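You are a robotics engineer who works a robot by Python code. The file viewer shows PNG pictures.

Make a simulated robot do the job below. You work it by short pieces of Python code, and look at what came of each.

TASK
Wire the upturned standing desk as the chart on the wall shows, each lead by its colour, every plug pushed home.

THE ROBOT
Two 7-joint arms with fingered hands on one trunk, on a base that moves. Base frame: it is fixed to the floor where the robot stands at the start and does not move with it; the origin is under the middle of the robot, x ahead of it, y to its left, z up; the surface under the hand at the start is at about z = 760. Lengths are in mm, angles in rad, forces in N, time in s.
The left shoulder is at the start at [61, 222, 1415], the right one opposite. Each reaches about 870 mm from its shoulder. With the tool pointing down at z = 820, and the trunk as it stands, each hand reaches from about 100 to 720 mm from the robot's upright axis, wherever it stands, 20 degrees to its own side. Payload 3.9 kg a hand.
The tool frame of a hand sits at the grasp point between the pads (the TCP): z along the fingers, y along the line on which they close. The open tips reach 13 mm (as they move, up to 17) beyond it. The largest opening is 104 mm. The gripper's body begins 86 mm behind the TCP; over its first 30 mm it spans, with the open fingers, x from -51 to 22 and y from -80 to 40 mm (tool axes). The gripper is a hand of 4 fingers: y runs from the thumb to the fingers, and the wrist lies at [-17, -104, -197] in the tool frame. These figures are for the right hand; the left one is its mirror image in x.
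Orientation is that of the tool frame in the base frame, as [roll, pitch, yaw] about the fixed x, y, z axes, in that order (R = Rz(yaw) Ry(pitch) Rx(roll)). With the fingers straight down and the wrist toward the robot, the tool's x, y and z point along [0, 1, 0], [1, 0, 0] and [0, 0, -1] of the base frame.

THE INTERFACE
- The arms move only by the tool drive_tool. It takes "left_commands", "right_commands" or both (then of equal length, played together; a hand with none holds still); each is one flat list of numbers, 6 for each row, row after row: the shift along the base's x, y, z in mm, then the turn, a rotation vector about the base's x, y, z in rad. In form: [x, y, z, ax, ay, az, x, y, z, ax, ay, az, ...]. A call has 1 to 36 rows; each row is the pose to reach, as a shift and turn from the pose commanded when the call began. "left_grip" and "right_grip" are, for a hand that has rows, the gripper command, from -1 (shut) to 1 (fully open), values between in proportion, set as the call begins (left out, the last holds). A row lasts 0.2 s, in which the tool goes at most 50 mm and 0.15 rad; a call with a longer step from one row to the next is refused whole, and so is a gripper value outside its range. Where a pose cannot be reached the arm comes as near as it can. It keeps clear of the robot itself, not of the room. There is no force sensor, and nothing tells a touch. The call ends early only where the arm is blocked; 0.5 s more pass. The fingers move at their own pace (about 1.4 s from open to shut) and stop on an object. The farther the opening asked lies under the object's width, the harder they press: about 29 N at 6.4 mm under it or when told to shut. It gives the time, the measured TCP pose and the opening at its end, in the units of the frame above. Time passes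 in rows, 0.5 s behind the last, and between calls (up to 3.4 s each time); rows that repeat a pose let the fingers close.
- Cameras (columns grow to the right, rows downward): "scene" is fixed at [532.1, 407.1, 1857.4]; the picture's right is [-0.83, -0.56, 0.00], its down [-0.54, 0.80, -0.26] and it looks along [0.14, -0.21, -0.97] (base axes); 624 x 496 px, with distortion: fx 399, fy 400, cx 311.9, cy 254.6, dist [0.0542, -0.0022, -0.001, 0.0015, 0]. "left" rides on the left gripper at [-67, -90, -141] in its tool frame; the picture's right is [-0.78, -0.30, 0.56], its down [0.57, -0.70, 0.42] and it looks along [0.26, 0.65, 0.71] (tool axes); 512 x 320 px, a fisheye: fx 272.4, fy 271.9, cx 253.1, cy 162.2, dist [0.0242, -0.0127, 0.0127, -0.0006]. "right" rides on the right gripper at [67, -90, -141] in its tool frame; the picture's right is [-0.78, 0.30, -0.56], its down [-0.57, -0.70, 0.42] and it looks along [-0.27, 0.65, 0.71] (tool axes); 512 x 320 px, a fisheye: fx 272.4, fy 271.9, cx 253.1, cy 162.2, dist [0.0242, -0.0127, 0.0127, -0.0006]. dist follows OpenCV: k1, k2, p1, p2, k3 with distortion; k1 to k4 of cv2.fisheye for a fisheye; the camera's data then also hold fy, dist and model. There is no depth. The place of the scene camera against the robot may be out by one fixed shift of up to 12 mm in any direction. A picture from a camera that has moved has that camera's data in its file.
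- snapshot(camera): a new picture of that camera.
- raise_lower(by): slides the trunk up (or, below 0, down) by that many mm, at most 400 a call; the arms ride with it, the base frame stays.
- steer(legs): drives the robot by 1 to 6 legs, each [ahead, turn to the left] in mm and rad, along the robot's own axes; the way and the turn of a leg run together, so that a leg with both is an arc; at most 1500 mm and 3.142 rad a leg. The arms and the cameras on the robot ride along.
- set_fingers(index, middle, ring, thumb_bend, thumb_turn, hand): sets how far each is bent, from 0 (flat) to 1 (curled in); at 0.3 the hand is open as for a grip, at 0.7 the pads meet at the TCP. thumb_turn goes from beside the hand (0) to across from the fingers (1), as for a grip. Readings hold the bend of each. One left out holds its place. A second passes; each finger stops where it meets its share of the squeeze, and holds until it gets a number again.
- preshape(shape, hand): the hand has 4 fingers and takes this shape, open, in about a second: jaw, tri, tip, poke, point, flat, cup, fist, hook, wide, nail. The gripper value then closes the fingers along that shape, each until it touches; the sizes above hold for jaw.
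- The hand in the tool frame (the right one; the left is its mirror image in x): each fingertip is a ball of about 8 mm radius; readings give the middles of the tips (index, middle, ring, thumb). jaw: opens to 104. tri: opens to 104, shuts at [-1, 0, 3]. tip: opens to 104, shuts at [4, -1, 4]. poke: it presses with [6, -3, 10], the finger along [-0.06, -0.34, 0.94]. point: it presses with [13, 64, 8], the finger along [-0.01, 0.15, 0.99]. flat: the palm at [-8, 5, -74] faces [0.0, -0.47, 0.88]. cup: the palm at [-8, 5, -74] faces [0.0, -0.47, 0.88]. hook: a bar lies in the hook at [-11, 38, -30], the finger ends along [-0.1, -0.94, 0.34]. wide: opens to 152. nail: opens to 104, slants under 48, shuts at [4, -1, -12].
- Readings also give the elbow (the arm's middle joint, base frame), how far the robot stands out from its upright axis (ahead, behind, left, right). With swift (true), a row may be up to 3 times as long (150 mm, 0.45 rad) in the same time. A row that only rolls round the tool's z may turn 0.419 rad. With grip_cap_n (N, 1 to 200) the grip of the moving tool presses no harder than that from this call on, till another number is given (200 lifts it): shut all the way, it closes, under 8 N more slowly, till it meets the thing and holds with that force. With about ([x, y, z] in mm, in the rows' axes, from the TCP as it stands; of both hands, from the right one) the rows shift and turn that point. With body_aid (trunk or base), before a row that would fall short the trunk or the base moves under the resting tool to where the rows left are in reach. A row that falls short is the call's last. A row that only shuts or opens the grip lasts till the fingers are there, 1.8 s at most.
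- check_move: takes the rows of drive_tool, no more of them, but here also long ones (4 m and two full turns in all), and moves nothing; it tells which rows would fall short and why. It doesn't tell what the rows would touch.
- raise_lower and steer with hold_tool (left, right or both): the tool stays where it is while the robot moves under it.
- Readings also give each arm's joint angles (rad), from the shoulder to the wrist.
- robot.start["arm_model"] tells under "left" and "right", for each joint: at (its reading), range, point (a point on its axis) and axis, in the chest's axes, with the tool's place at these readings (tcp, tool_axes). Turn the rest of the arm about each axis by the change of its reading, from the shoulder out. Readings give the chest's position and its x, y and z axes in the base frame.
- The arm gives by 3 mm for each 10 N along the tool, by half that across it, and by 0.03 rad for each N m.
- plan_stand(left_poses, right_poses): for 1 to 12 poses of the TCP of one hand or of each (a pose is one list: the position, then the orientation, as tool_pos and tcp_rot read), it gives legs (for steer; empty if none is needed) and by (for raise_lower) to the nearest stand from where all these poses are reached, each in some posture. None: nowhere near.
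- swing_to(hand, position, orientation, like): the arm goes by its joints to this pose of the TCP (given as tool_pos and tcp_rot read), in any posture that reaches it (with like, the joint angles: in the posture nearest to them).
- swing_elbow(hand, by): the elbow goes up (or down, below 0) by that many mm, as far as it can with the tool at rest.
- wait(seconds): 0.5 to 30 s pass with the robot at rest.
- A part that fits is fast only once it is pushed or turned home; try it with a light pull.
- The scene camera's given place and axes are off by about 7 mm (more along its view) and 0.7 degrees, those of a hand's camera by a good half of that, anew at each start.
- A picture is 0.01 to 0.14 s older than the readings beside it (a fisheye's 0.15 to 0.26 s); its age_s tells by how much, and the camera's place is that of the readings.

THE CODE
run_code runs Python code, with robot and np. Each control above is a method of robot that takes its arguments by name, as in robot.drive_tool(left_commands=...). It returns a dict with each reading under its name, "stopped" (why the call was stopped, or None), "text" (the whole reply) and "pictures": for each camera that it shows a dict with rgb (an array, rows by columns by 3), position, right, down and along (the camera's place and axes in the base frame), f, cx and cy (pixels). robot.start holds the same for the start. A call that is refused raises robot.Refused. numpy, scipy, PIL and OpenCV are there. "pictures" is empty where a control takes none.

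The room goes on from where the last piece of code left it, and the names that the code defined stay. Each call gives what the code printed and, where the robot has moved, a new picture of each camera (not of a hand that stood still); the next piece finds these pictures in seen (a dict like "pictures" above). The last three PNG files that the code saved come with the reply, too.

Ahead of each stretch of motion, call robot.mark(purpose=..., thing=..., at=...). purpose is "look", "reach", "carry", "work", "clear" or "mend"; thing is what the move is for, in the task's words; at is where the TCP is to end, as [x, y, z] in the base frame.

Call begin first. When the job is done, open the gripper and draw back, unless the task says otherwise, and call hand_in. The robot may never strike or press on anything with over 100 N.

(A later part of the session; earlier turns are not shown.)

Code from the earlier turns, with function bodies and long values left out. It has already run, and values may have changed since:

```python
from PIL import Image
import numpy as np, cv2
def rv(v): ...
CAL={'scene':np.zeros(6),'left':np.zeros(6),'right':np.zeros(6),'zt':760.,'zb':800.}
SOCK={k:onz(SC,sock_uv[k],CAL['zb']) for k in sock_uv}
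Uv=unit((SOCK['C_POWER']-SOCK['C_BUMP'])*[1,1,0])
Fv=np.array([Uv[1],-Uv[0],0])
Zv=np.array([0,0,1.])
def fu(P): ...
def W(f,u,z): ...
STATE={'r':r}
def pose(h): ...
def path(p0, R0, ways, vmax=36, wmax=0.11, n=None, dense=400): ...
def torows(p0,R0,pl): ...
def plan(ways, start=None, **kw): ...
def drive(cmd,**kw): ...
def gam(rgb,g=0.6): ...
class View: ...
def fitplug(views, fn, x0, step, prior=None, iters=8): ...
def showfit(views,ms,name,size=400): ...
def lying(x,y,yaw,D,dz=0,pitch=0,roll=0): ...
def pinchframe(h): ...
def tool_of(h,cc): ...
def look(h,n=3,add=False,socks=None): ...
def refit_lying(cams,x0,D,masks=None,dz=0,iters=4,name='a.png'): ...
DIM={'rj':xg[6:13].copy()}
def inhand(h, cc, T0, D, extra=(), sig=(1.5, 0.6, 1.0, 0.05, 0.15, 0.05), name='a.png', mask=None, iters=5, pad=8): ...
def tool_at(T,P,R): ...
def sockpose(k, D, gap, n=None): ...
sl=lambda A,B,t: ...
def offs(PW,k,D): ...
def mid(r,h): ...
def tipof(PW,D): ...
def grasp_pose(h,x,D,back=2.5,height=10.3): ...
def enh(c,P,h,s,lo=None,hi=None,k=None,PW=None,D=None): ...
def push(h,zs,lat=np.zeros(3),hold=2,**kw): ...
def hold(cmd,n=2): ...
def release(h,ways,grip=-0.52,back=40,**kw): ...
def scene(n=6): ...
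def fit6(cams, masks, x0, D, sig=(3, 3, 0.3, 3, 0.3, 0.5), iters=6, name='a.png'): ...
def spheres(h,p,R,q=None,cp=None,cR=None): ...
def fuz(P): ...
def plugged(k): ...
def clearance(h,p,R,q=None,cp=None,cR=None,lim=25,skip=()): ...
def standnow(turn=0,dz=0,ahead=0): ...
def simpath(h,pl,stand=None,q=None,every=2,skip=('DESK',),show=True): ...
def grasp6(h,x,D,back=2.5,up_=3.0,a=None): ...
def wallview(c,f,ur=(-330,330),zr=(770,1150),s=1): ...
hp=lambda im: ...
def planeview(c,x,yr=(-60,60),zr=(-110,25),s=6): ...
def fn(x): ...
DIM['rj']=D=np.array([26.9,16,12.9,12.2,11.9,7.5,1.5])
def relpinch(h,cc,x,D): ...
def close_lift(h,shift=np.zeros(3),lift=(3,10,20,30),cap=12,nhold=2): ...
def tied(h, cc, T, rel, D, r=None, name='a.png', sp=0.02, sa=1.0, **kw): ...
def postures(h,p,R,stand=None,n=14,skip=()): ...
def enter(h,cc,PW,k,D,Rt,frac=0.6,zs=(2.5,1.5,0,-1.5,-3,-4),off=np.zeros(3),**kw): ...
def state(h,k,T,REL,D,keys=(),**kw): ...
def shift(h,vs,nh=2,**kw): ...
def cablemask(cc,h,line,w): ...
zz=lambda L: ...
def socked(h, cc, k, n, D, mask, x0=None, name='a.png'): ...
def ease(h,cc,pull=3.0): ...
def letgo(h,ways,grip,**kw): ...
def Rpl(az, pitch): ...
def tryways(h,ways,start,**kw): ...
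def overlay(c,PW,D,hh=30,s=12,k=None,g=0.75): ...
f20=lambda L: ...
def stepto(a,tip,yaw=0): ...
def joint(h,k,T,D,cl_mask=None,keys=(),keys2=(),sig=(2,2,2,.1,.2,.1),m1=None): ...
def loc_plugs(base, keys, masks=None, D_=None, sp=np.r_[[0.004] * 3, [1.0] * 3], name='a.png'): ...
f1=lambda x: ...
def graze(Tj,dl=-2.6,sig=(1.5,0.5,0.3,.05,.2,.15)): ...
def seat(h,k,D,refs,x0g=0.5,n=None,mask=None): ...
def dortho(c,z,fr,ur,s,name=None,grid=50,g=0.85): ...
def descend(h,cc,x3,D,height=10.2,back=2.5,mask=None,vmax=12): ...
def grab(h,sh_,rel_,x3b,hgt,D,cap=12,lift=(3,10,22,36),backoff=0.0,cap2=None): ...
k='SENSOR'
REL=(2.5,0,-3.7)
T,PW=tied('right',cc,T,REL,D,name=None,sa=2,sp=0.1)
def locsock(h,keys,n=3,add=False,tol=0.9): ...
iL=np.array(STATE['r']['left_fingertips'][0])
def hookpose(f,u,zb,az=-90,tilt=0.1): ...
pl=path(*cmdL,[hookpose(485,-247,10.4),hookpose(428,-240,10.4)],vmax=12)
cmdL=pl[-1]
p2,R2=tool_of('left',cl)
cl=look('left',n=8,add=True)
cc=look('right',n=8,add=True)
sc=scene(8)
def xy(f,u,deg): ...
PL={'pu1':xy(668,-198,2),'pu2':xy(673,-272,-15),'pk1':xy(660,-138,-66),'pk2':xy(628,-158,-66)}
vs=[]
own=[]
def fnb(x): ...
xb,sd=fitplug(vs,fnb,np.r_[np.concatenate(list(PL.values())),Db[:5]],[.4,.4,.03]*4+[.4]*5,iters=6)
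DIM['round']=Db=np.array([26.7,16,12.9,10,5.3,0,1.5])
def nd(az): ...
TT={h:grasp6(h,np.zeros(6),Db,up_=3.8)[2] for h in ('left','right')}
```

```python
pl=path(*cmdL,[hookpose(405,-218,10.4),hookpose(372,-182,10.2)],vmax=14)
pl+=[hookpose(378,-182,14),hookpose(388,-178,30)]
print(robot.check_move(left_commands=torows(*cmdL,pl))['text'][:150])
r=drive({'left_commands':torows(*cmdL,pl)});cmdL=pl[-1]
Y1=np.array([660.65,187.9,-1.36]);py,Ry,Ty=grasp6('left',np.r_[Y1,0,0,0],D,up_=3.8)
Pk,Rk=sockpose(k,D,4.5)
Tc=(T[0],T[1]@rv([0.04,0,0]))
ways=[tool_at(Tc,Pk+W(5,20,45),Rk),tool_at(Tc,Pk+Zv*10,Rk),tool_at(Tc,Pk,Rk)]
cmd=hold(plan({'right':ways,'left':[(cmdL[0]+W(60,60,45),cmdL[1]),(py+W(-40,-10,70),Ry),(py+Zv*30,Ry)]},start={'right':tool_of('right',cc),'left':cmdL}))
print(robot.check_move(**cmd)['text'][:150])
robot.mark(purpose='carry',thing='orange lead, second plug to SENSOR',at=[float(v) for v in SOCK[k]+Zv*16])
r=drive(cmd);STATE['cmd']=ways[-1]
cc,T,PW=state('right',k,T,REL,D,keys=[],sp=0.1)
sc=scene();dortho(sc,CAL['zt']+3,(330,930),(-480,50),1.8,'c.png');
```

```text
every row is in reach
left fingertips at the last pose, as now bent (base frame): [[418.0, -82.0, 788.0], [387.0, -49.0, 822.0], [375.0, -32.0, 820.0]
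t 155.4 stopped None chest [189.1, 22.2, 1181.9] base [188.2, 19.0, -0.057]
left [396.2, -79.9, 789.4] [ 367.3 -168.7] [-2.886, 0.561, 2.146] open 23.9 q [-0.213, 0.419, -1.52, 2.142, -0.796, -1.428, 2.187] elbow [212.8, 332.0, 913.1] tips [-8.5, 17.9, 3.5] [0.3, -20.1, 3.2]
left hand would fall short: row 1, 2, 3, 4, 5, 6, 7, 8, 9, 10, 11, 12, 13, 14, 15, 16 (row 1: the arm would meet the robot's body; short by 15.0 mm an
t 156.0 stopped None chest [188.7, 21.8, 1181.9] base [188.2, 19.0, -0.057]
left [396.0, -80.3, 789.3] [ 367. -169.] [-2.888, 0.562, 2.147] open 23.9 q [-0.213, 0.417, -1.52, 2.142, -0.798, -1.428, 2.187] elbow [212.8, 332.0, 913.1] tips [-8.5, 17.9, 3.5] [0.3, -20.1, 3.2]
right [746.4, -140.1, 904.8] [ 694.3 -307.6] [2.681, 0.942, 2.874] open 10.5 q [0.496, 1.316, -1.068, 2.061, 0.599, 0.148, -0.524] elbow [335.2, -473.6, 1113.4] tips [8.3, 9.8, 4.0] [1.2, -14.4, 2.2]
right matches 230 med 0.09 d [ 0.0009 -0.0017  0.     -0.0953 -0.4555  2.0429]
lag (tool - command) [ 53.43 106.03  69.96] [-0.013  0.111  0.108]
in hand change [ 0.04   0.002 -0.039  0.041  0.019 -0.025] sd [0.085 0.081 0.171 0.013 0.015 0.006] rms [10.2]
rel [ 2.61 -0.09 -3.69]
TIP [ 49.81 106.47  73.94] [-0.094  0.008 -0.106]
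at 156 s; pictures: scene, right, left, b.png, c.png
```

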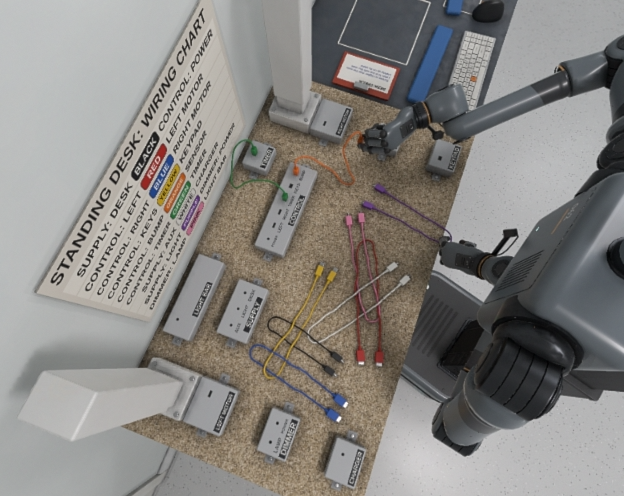

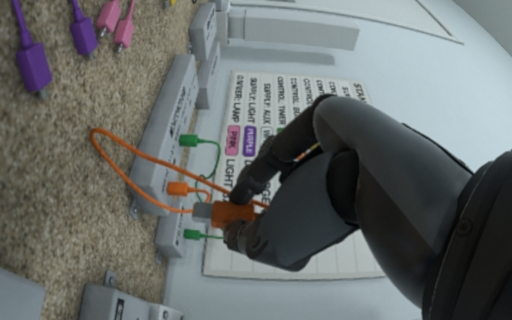

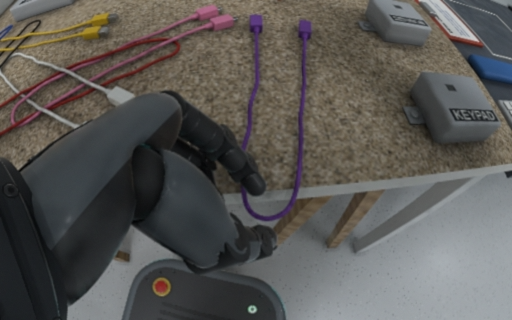

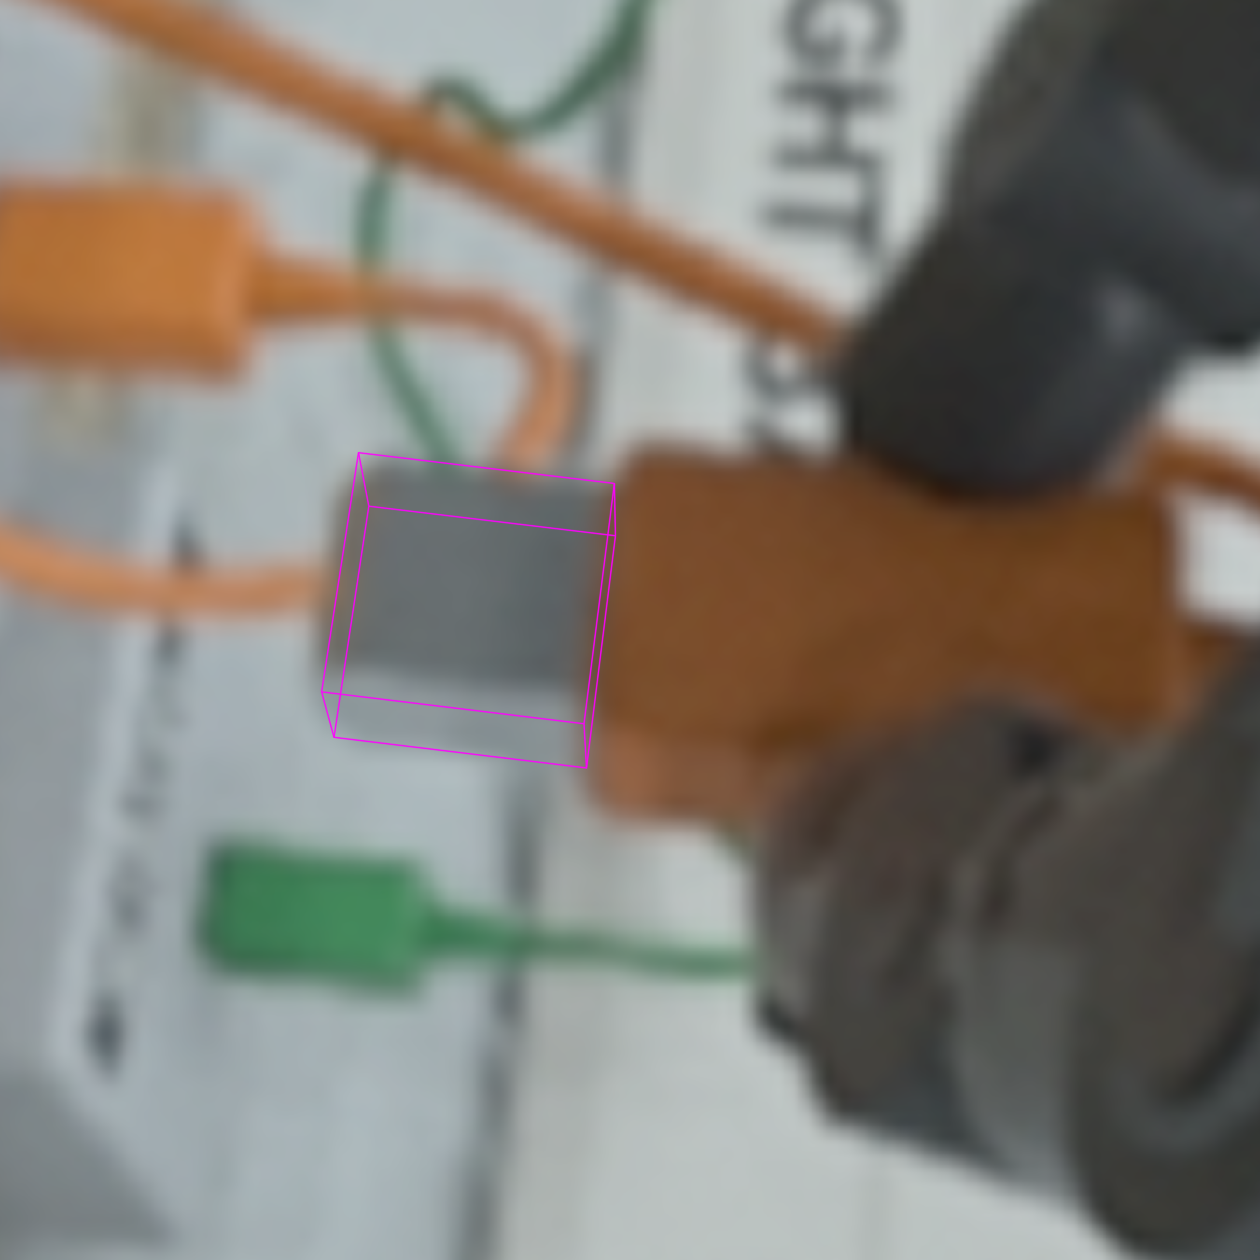

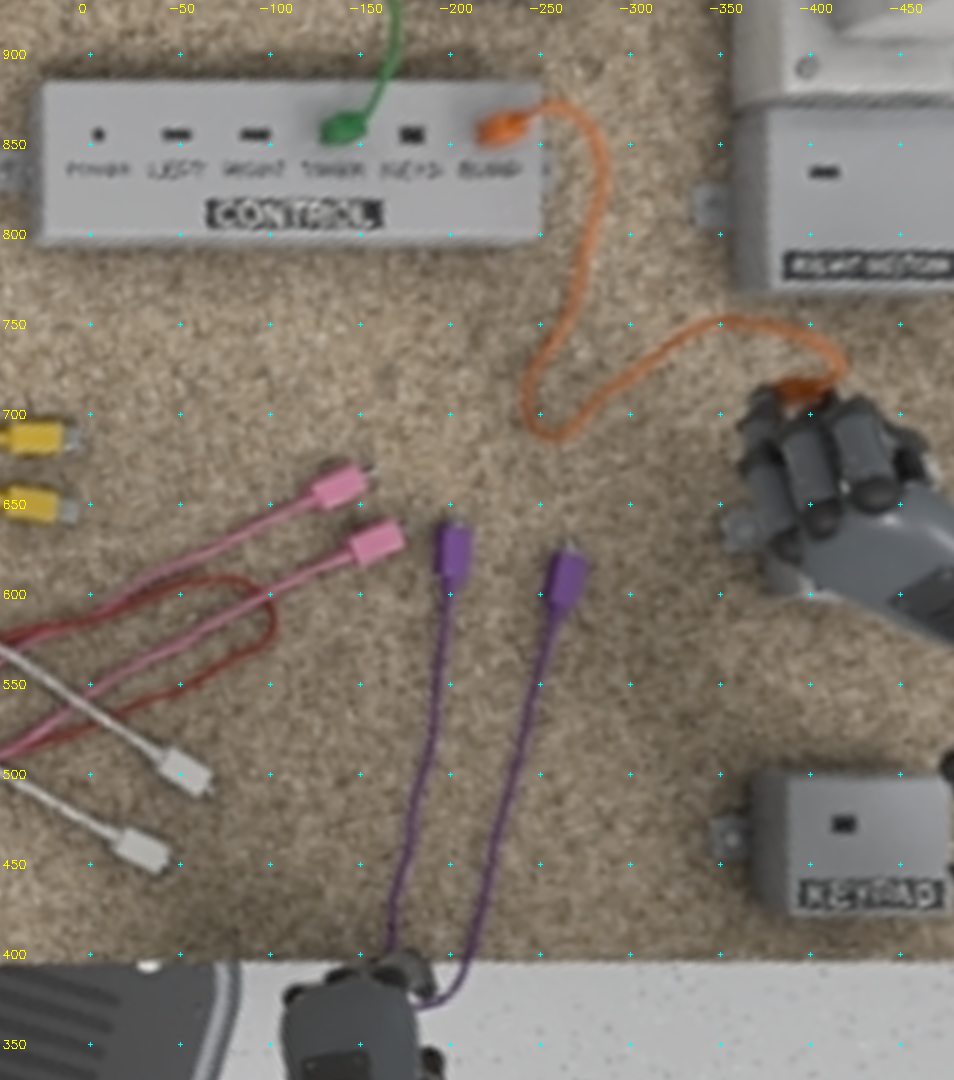

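```python
def go(cmd,**kw):
    t_=robot.check_move(**cmd)['text']
    if 'short' in t_: print('NOT RUN:',t_[:330]);return None
    return drive(cmd,**kw)
def derol(T,h):
    yb=pinchframe(h)[1][:,1];R=T[1];j=np.abs(R.T@yb).argmax();a=R.T@yb
    ang=np.arctan(a[2]/a[1]) if j==1 else -np.arctan(a[1]/a[2])
    return (T[0],R@rv([ang,0,0]))
def tied(h,cc,T,rel,D,r=None,name='a.png',sp=0.02,sa=1.0,sr=0.008,**kw):
    T=derol(T,h);m=mid(r or STATE['r'],h);Tq=(m+T[1]@np.array(rel,float),T[1]);yv=np.abs(T[1].T@pinchframe(h)[1][:,1]).argmax()
    sig=(sa,0.4,0.2,sr,sp,0.07) if yv==1 else (sa,0.2,0.4,sr,0.07,sp)
    Tn,PW=inhand(h,cc,Tq,D,sig=sig,name=name,**kw);print('rel',np.round(Tn[1].T@(Tn[0]-m),2));return Tn,PW
T,PW=tied('right',cc,T,REL,D,sp=0.1,sa=2,name=None);print(offs(PW,k,D))
cL=pose('left')
for w1 in [(40,-10,10),(70,0,10),(70,-20,20),(100,0,30)]:
    wl=[(cL[0]+W(*w1),cL[1]),(cL[0]+W(170,45,45),sl(cL[1],Ry,0.5)),(py+W(-25,-15,60),Ry),(py+Zv*30,Ry)]
    print(w1,tryways('left',wl,cL))
```

```text
in hand change [ 0.114 -0.502 -0.027 -0.004 -0.001  0.002] sd [0.079 0.096 0.169 0.007 0.014 0.007] rms [10.0]
rel [ 2.61 -0.49 -3.73]
(array([ 49.86, 106.42,  73.93]), array([-0.095,  0.006,  0.001]))
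(40, -10, 10) (15, "left hand would fall short: row 1, 2, 3, 4, 5, 6, 7, 8, 9, 10, 11, 12, 13, 14, 15 (row 1: the arm would meet the robot's body; short by 16.0 mm and 0.0 rad; another posture of the arm reaches the last pose; with body_aid the robot")
(70, 0, 10) (15, "left hand would fall short: row 1, 2, 3, 4, 5, 6, 7, 8, 9, 10, 11, 12, 13, 14, 15 (row 1: the arm would meet the robot's body; short by 16.0 mm and 0.0 rad; another posture of the arm reaches the last pose; with body_aid the robot")
(70, -20, 20) (15, "left hand would fall short: row 1, 2, 3, 4, 5, 6, 7, 8, 9, 10, 11, 12, 13, 14, 15 (row 1: the arm would meet the robot's body; short by 16.0 mm and 0.0 rad; another posture of the arm reaches the last pose; with body_aid the robot")
(100, 0, 30) (15, "left hand would fall short: row 1, 2, 3, 4, 5, 6, 7, 8, 9, 10, 11, 12, 13, 14, 15 (row 1: the arm would meet the robot's body; short by 16.0 mm and 0.0 rad; another posture of the arm reaches the last pose; with body_aid the robot")
at 156 s; pictures: scene
```

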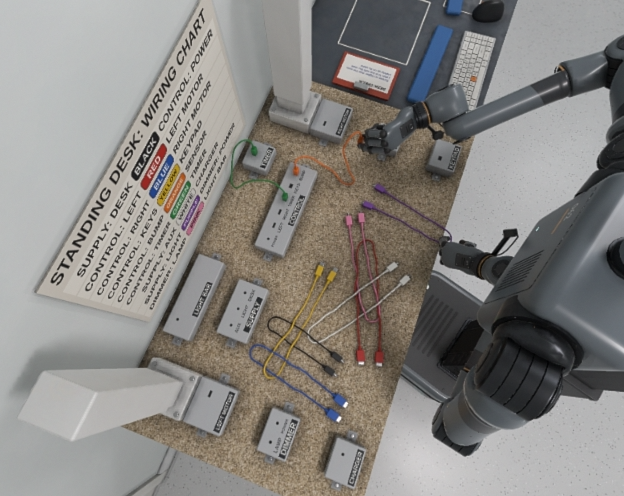

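```python
for nm,v,w in [('0',(0,0,0),(0,0,0)),('F3',(3,0,0),(0,0,0)),('F10',(10,0,0),(0,0,0)),('F45',(45,0,0),(0,0,0)),('-U10',(0,-10,0),(0,0,0)),('-U30',(0,-30,0),(0,0,0)),('U10',(0,10,0),(0,0,0)),('dn',(0,0,-10),(0,0,0)),('up',(0,0,15),(0,0,0)),('F-U',(25,-25,0),(0,0,0)),('rU',(10,0,0),(0,0.08,0)),('r-U',(10,0,0),(0,-0.08,0)),('rF',(10,0,0),(0.08,0,0)),('r-F',(10,0,0),(-0.08,0,0)),('rZ',(10,0,0),(0,0,0.08)),('r-Z',(10,0,0),(0,0,-0.08))]:
    print(nm,robot.check_move(left_commands=[float(a) for a in np.r_[W(*v),W(*w)]])['text'].split('\n')[0][:140])
print(STATE['r']['text'][:1500])
```

```text
0 every row is in reach
F3 every row is in reach
F10 left hand would fall short: row 1 (row 1: the arm would meet the robot's body; short by 9.0 mm and 0.0 rad; another posture of the arm reach
F45 left hand would fall short: row 1 (row 1: the arm would meet the robot's body; short by 43.0 mm and 0.0 rad; another posture of the arm reac
-U10 left hand would fall short: row 1 (row 1: the arm would meet the robot's body; short by 9.0 mm and 0.0 rad; another posture of the arm reach
-U30 left hand would fall short: row 1 (row 1: the arm would meet the robot's body; short by 28.0 mm and 0.0 rad; another posture of the arm reac
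U10 left hand would fall short: row 1 (row 1: the arm would meet the robot's body; short by 9.0 mm and 0.0 rad; another posture of the arm reach
dn every row is in reach
up left hand would fall short: row 1 (row 1: the arm would meet the robot's body; short by 15.0 mm and 0.0 rad; the last pose is in reach with 
F-U left hand would fall short: row 1 (row 1: the arm would meet the robot's body; short by 33.0 mm and 0.0 rad; another posture of the arm reac
rU left hand would fall short: row 1 (row 1: the arm would meet the robot's body; short by 10.0 mm and 0.087 rad; the last pose is in reach wit
r-U every row is in reach
rF left hand would fall short: row 1 (row 1: the arm would meet the robot's body; short by 10.0 mm and 0.087 rad; the last pose is in reach wit
r-F every row is in reach
rZ left hand would fall short: row 1 (row 1: the arm would meet the robot's body; short by 9.0 mm and 0.07 rad; another posture of the arm reac
r-Z every row is in reach
time: 156.0
left_tool_pos: [396.0, -80.3, 789.3]
left_tcp_rot: [-2.888, 0.562, 2.147]
left_opening: 23.9
left_shape: tip
left_bend: [0.62, 0.93, 0.95, 0.61, 1.0]
left_fingertips: [[-8.5, 17.9, 3.5], [11.2, -4.4, -44.9], [29.5, -7.4, -53.8], [0.3, -20.1, 3.2]]
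left_joint angles: [-0.213, 0.417, -1.52, 2.142, -0.798, -1.428, 2.187]
left_elbow: [212.8, 332.0, 913.1]
left hand out of reach, approached as far as the arm can: row 1 (row 1: the arm would meet the robot's body; short by 15.0 mm and 0.0 rad)
right_tool_pos: [746.4, -140.1, 904.8]
right_tcp_rot: [2.681, 0.942, 2.874]
right_opening: 10.5
right_shape: tip
right_bend: [0.68, 1.0, 1.0, 0.65, 1.0]
right_fingertips: [[8.3, 9.8, 4.0], [-11.4, -1.1, -58.1], [-30.3, -5.1, -64.0], [1.2, -14.4, 2.2]]
right_joint angles: [0.496, 1.316, -1.068, 2.061, 0.599, 0.148, -0.524]
right_elbow: [335.2, -473.6, 1113.4]
left joints allow a turn about the tool's z of: [3.84, 0.0]
right joints allow a turn about the tool's z of: [1.396, -2.967]
trunk travel left (down, up): [-635.0, 305.0]
robot x, y, heading: [188.2, 19.0, -0.057]
stands out: [585.0, 237.0, 370.0, 556.0]
chest position: [188.7, 21.8, 1181.9]
chest axes: [[0.9983, -0.0583, 0.0002], [0.0583, 0.9983, 0.0003], [-0.0002, -0.0003, 1.0]]
at 156 s; pictures: scene
```

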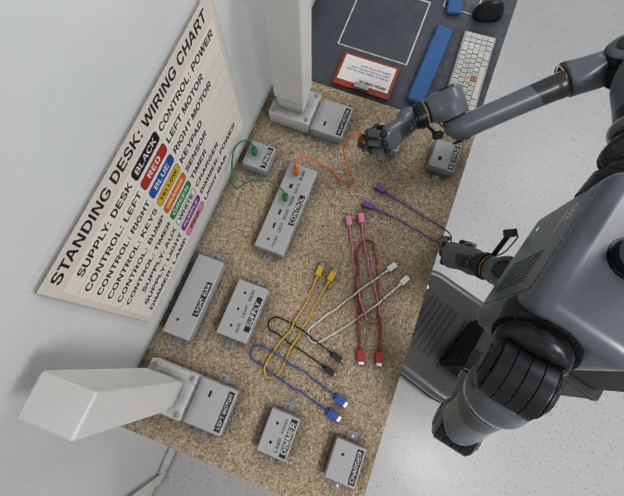

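```python
wl=[(cL[0]+W(45,0,2),rv(W(-0.06,-0.2,-0.08))@cL[1]),(cL[0]+W(170,45,40),rv(W(0,-0.05,-0.05))@sl(cL[1],Ry,0.5)),(py+W(-25,-15,60),Ry),(py+Zv*30,Ry)]
print(tryways('left',wl,cL))
ways=[tool_at(T,Pk+W(5,20,45),Rk),tool_at(T,Pk+Zv*10,Rk),tool_at(T,Pk,Rk)]
cmd=hold(plan({'right':ways,'left':wl},start={'right':tool_of('right',cc),'left':cL}))
r=go(cmd)
if r:
    STATE['cmd']=ways[-1]
    cc,T,PW=state('right',k,T,REL,D,keys=[],sp=0.1)
    Image.fromarray(enh(cc,SOCK[k],26,15,lo=50,hi=110,k=k,PW=PW,D=D)).save('a.png')
```

```text
(16, 'every row is in reach')
t 159.6 stopped None chest [189.1, 22.2, 1182.2] base [188.2, 19.0, -0.057]
left [660.9, 195.5, 802.1] [688.1  38.7] [-3.006, 0.599, 2.056] open 23.6 q [-0.119, 1.19, -0.698, 2.227, 0.052, -0.716, 1.991] elbow [285.5, 500.3, 1058.8] tips [-8.5, 17.9, 3.5] [0.3, -20.1, 3.2]
right [720.9, -254.6, 833.7] [ 643.3 -413.2] [2.612, 1.029, 2.814] open 10.6 q [0.339, 1.382, -1.131, 1.792, 0.511, 0.599, -0.593] elbow [303.2, -486.0, 1119.9] tips [8.3, 9.8, 4.0] [0.4, -16.4, 3.1]
right matches 44 med 0.12 d [ 0.0001  0.0028 -0.0005 -0.7993  0.6452 -0.2191]
lag (tool - command) [ 0.42 -2.56 -0.53] [-0.003 -0.003 -0.005]
in hand change [-0.142 -1.038 -0.205 -0.013  0.023 -0.026] sd [0.078 0.091 0.16  0.007 0.013 0.007] rms [9.8]
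rel [ 2.47 -0.93 -3.86]
TIP [ 1.77 -2.54  4.13] [ 0.026  0.023 -0.003]
at 160 s; pictures: scene, right, left, b.png, a.png
```

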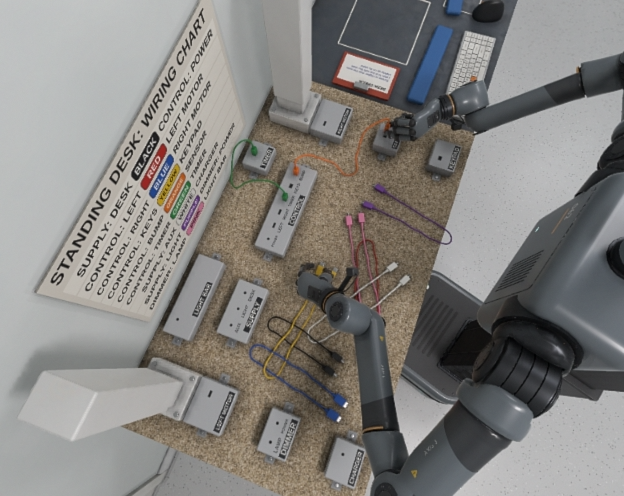

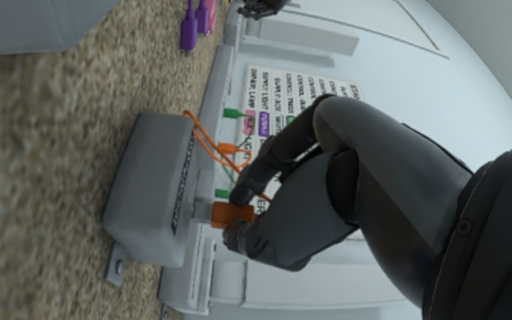

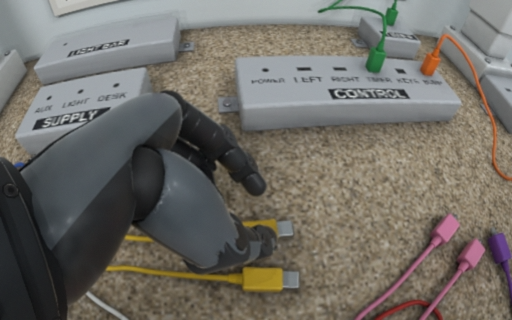

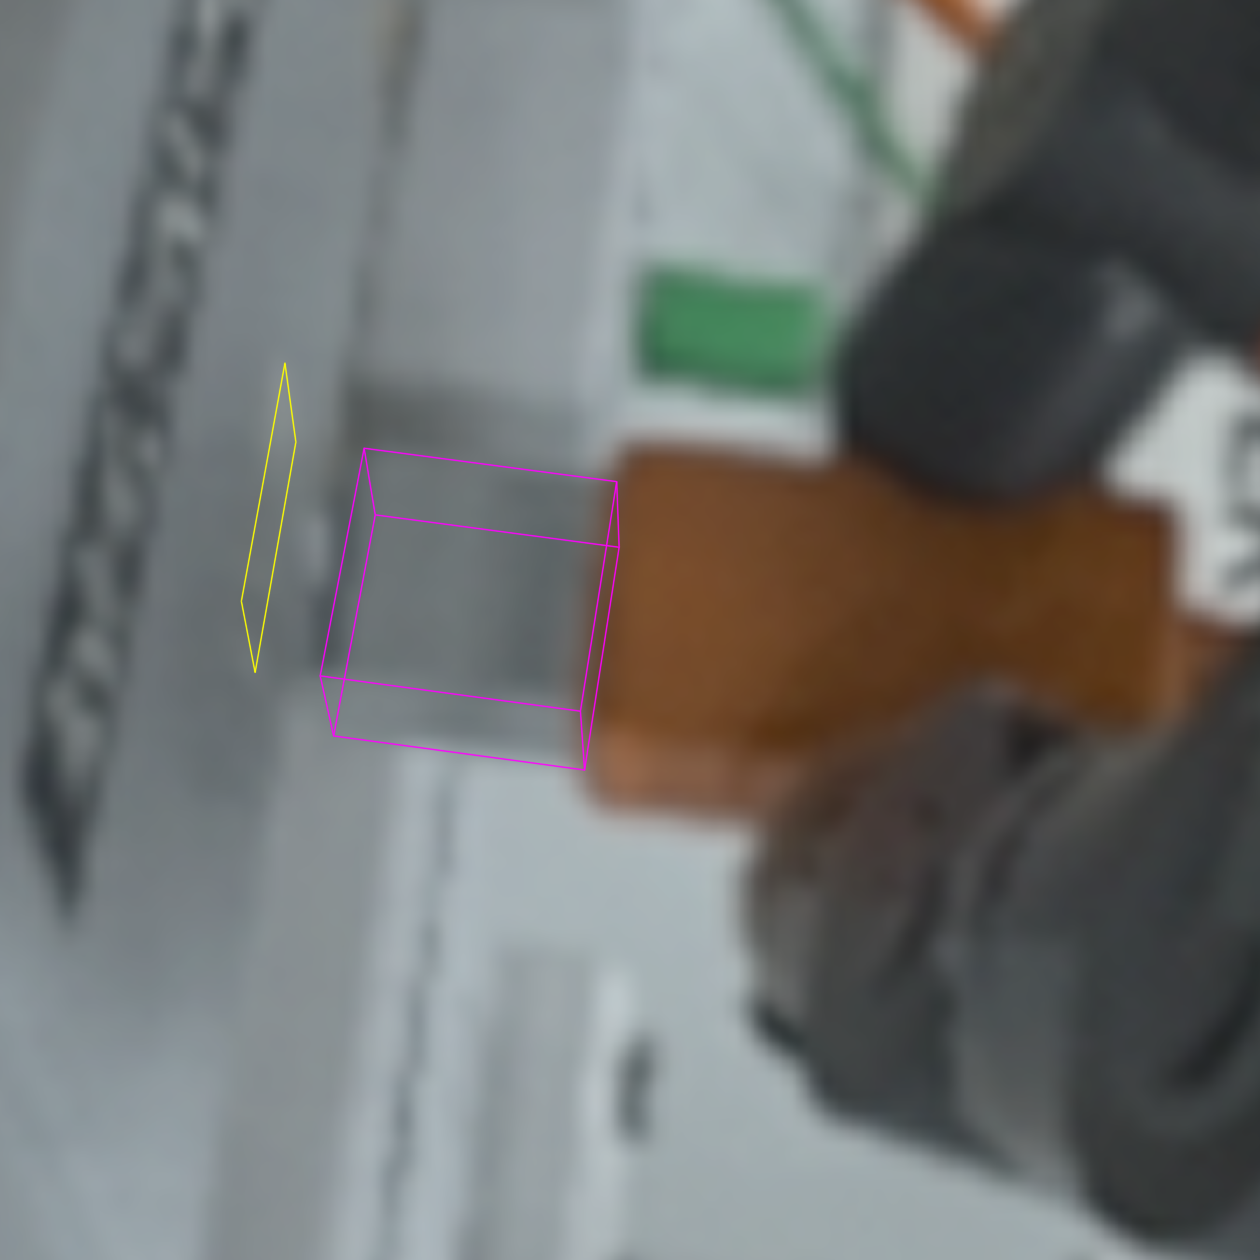

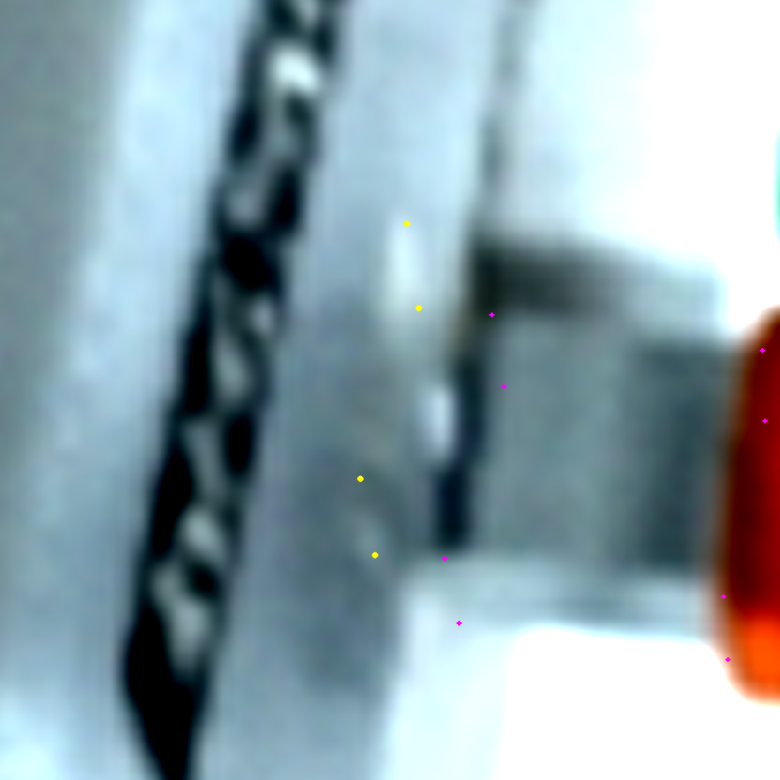

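```python
r=shift('right',[W(-1.9,3.3,-0.6),W(-1.9,3.3,-1.6)])
cc,T,PW=state('right',k,T,REL,D,keys=[],sp=0.04)
```

```text
t 160.6 stopped None chest [189.0, 22.2, 1182.2] base [188.2, 19.0, -0.057]
right [717.5, -252.1, 832.6] [ 640.5 -410. ] [2.612, 1.029, 2.814] open 10.6 q [0.326, 1.379, -1.124, 1.801, 0.515, 0.592, -0.606] elbow [296.8, -481.8, 1116.7] tips [8.3, 9.8, 4.0] [0.4, -16.4, 3.1]
right matches 32 med 0.11 d [ 0.0003  0.0015  0.0006 -1.7673  0.8688  0.0273]
lag (tool - command) [ 0.18 -2.68 -1.1 ] [-0.003 -0.002 -0.004]
in hand change [-0.217 -1.083 -0.165 -0.01   0.037 -0.015] sd [0.079 0.088 0.159 0.007 0.014 0.007] rms [10.4]
rel [ 2.44 -1.01 -3.79]
TIP [0.55 1.11 2.2 ] [0.061 0.038 0.   ]
at 161 s; pictures: scene, b.png
```

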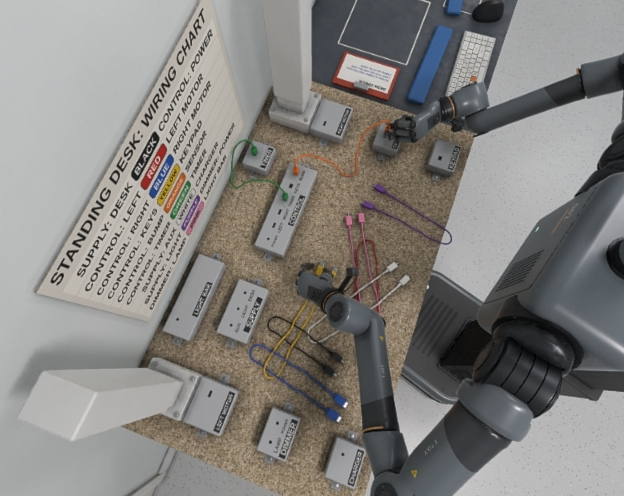

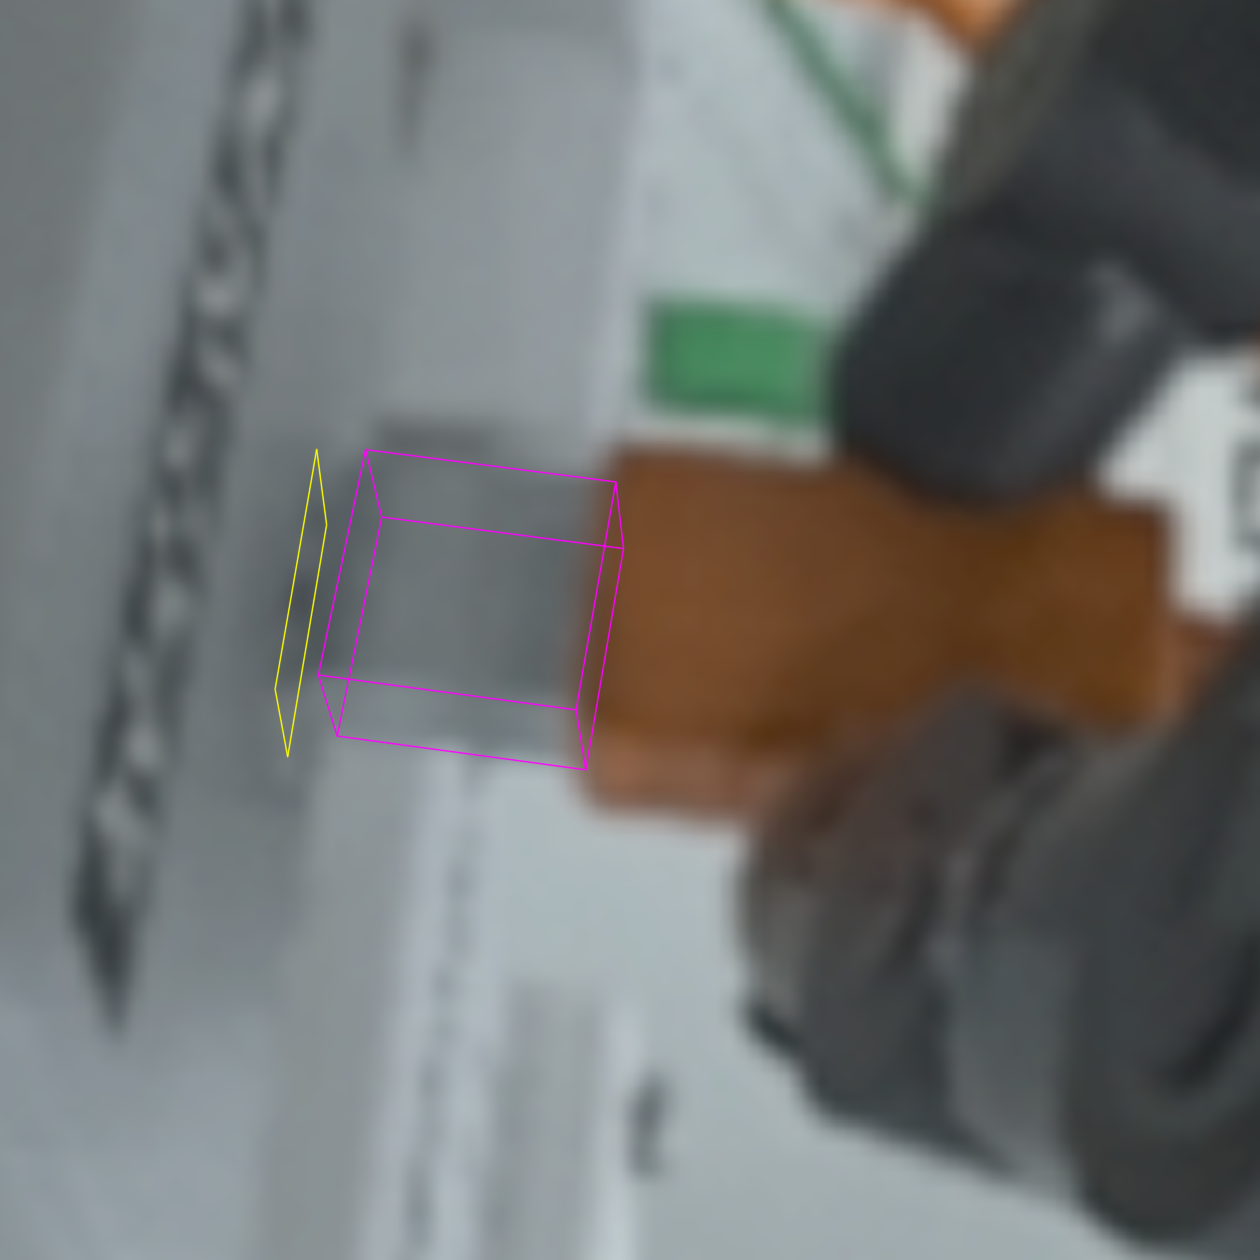

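```python
r=shift('right',[W(0,-0.3,-1.5),W(0,-0.3,-3),W(0,-0.3,-4.5),W(0,-0.3,-6.5)])
cc,T,PW=state('right',k,T,REL,D,keys=[],sp=0.03)
```

```text
t 162.3 stopped None chest [188.8, 22.2, 1182.2] base [188.2, 19.0, -0.057]
right [716.7, -251.9, 827.9] [ 639.8 -409.6] [2.612, 1.029, 2.814] open 11.1 q [0.325, 1.365, -1.129, 1.787, 0.511, 0.595, -0.611] elbow [300.2, -484.6, 1107.5] tips [8.3, 9.8, 4.0] [0.4, -15.4, 1.8]
right matches 27 med 0.09 d [-0.0008  0.0018 -0.0013 -1.8827  0.6535 -0.1496]
lag (tool - command) [ 0.23 -1.76  0.02] [-0.004 -0.003 -0.006]
in hand change [-0.809 -0.763 -0.058 -0.009  0.063  0.039] sd [0.053 0.09  0.163 0.007 0.011 0.006] rms [9.8]
rel [ 1.89 -0.8  -3.65]
TIP [ 1.63  0.84 -1.89] [ 0.125 -0.002  0.005]
at 162 s; pictures: scene, right, b.png
```

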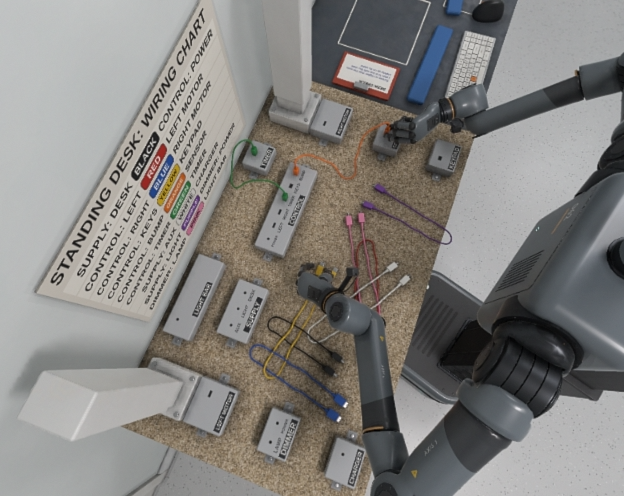

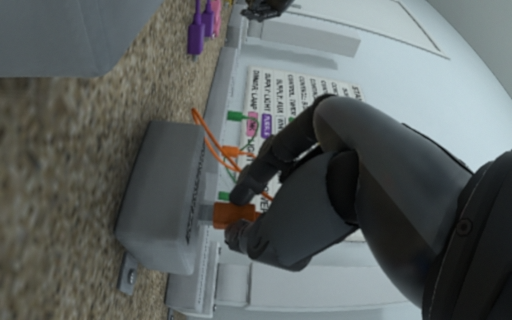

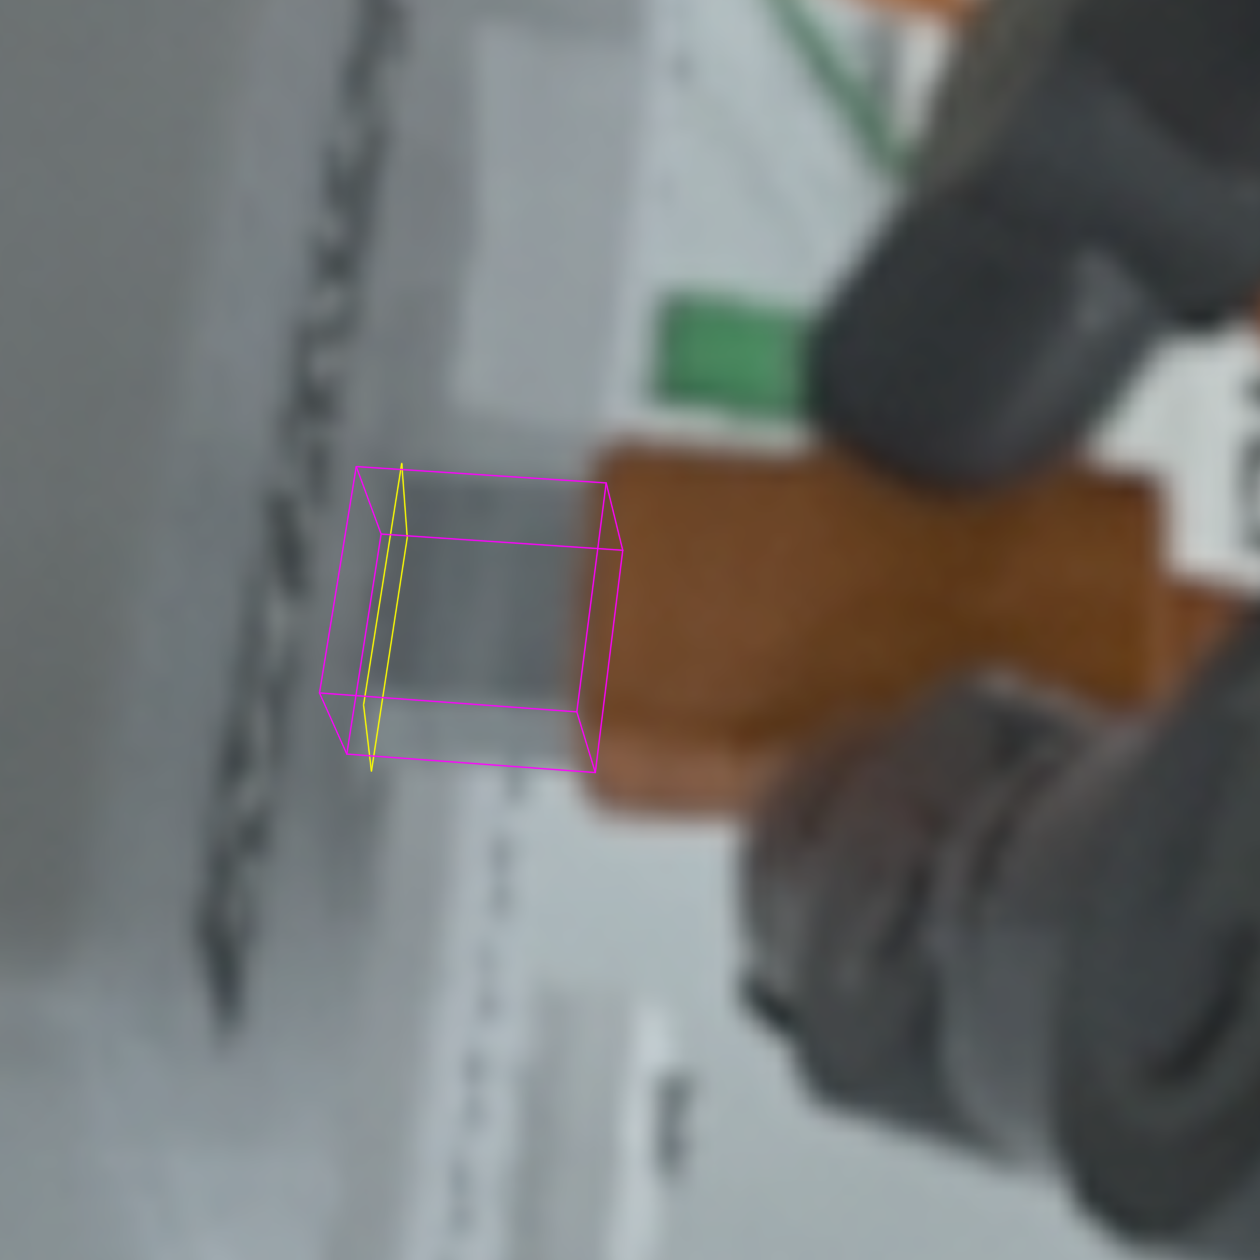

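```python
robot.mark(purpose='work',thing='orange plug home in SENSOR',at=[float(v) for v in SOCK[k]+Zv*16])
r=shift('right',[W(0.8,-0.3,-1),W(1.4,-0.7,-3),W(1.6,-1.2,-5),W(1.6,-1.8,-7),W(1.6,-2.4,-9)],grip_cap_n=19)
cc,xs=seat('right',k,D,[],5)
```

```text
t 163.8 stopped None chest [186.9, 22.8, 1183.0] base [188.2, 19.0, -0.057]
right [717.9, -252.5, 823.3] [ 640.8 -410.5] [2.607, 1.029, 2.814] open 11.2 q [0.333, 1.344, -1.141, 1.754, 0.501, 0.614, -0.606] elbow [304.1, -478.8, 1102.5] tips [8.3, 9.8, 4.0] [-1.7, -13.0, 1.4]
right matches 28 med 0.16 d [-0.0015  0.0018 -0.0011 -1.6211  0.7558 -0.2442]
gap 6.0 rest [-0.031  0.314 -0.001  0.072 -0.036] rms 7.9
lag [-0.38 -0.31  3.86]
at 164 s; pictures: scene, right, a.png, b.png
```

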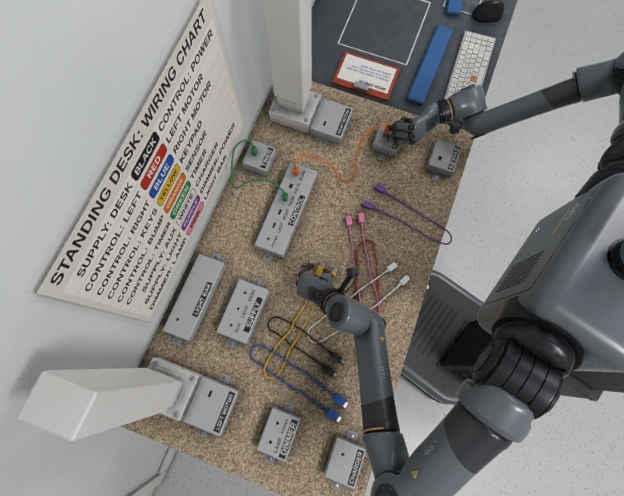

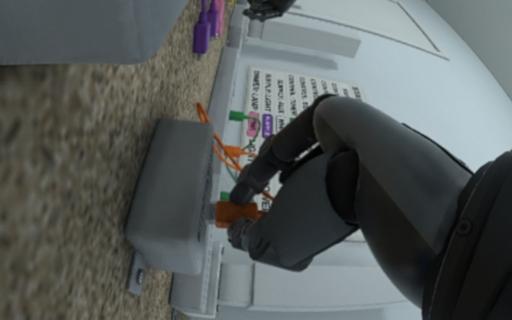

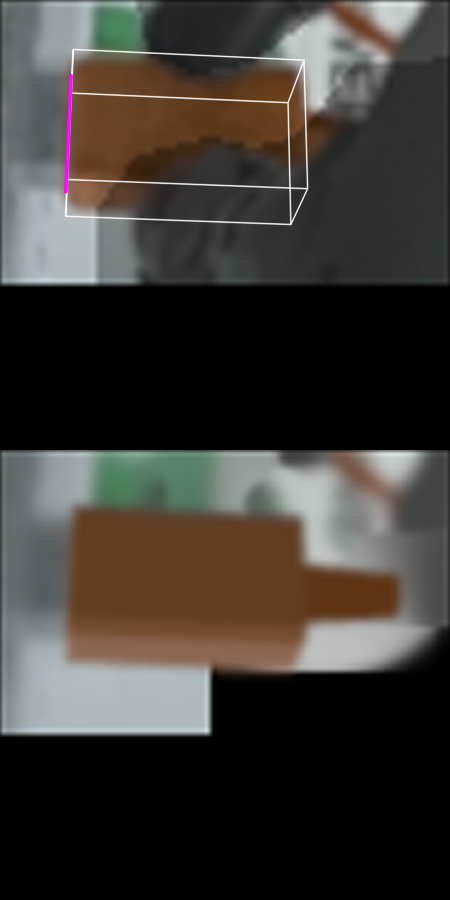

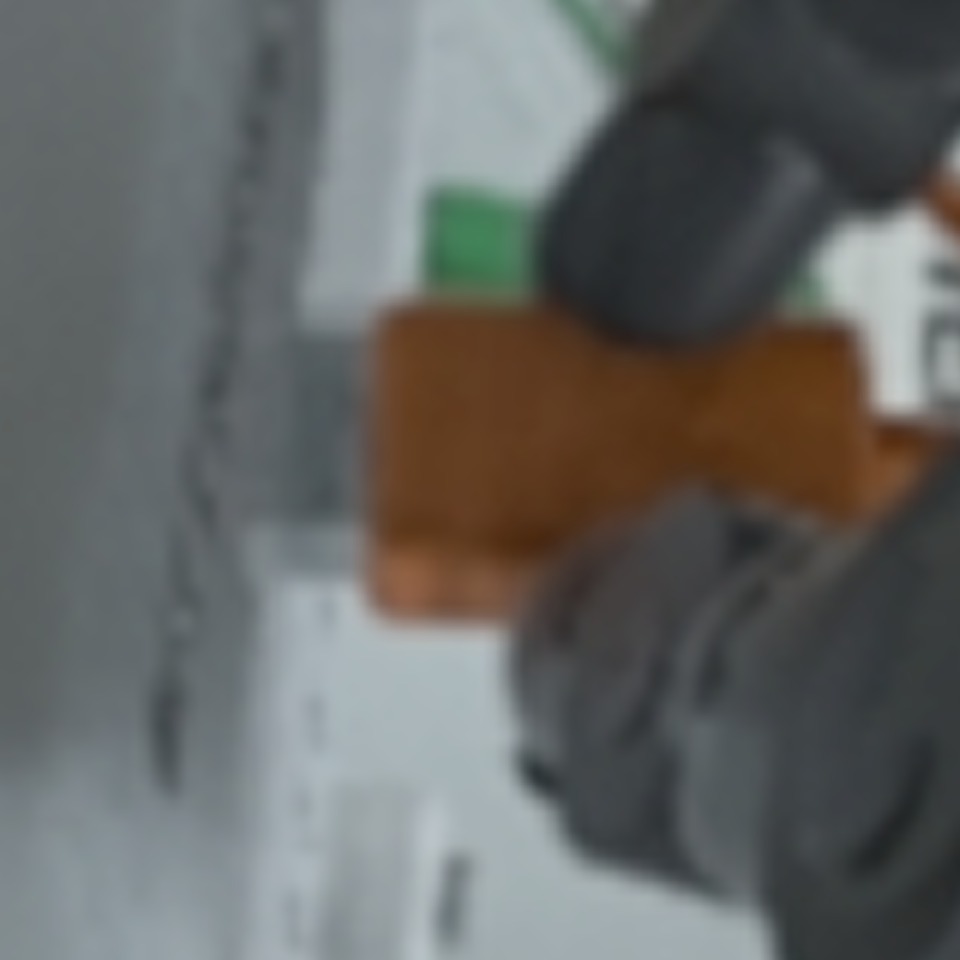

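```python
r=shift('right',[W(0.2,-1.8,-1.5),W(0.4,-3.0,-3.5),W(0.6,-3.8,-6),W(0.7,-4.4,-8.5),W(0.7,-4.8,-11)],nh=3,grip_cap_n=22)
cc,xs=seat('right',k,D,[],2)
```

```text
t 165.5 stopped None chest [184.8, 23.4, 1183.3] base [188.2, 19.0, -0.057]
right [718.9, -255.0, 815.0] [ 641.2 -413.1] [2.589, 1.031, 2.8] open 11.3 q [0.34, 1.321, -1.155, 1.712, 0.489, 0.644, -0.599] elbow [303.3, -477.7, 1098.4] tips [7.6, 11.6, 4.4] [-1.3, -12.4, 1.2]
right matches 25 med 0.13 d [ 0.      0.0018 -0.0013 -1.6267  1.5708 -0.1967]
gap -0.14 rest [ 0.022 -0.068 -0.009 -0.006 -0.016] rms 7.8
lag [-0.76  1.53  7.73]
at 166 s; pictures: scene, right, a.png, b.png
```

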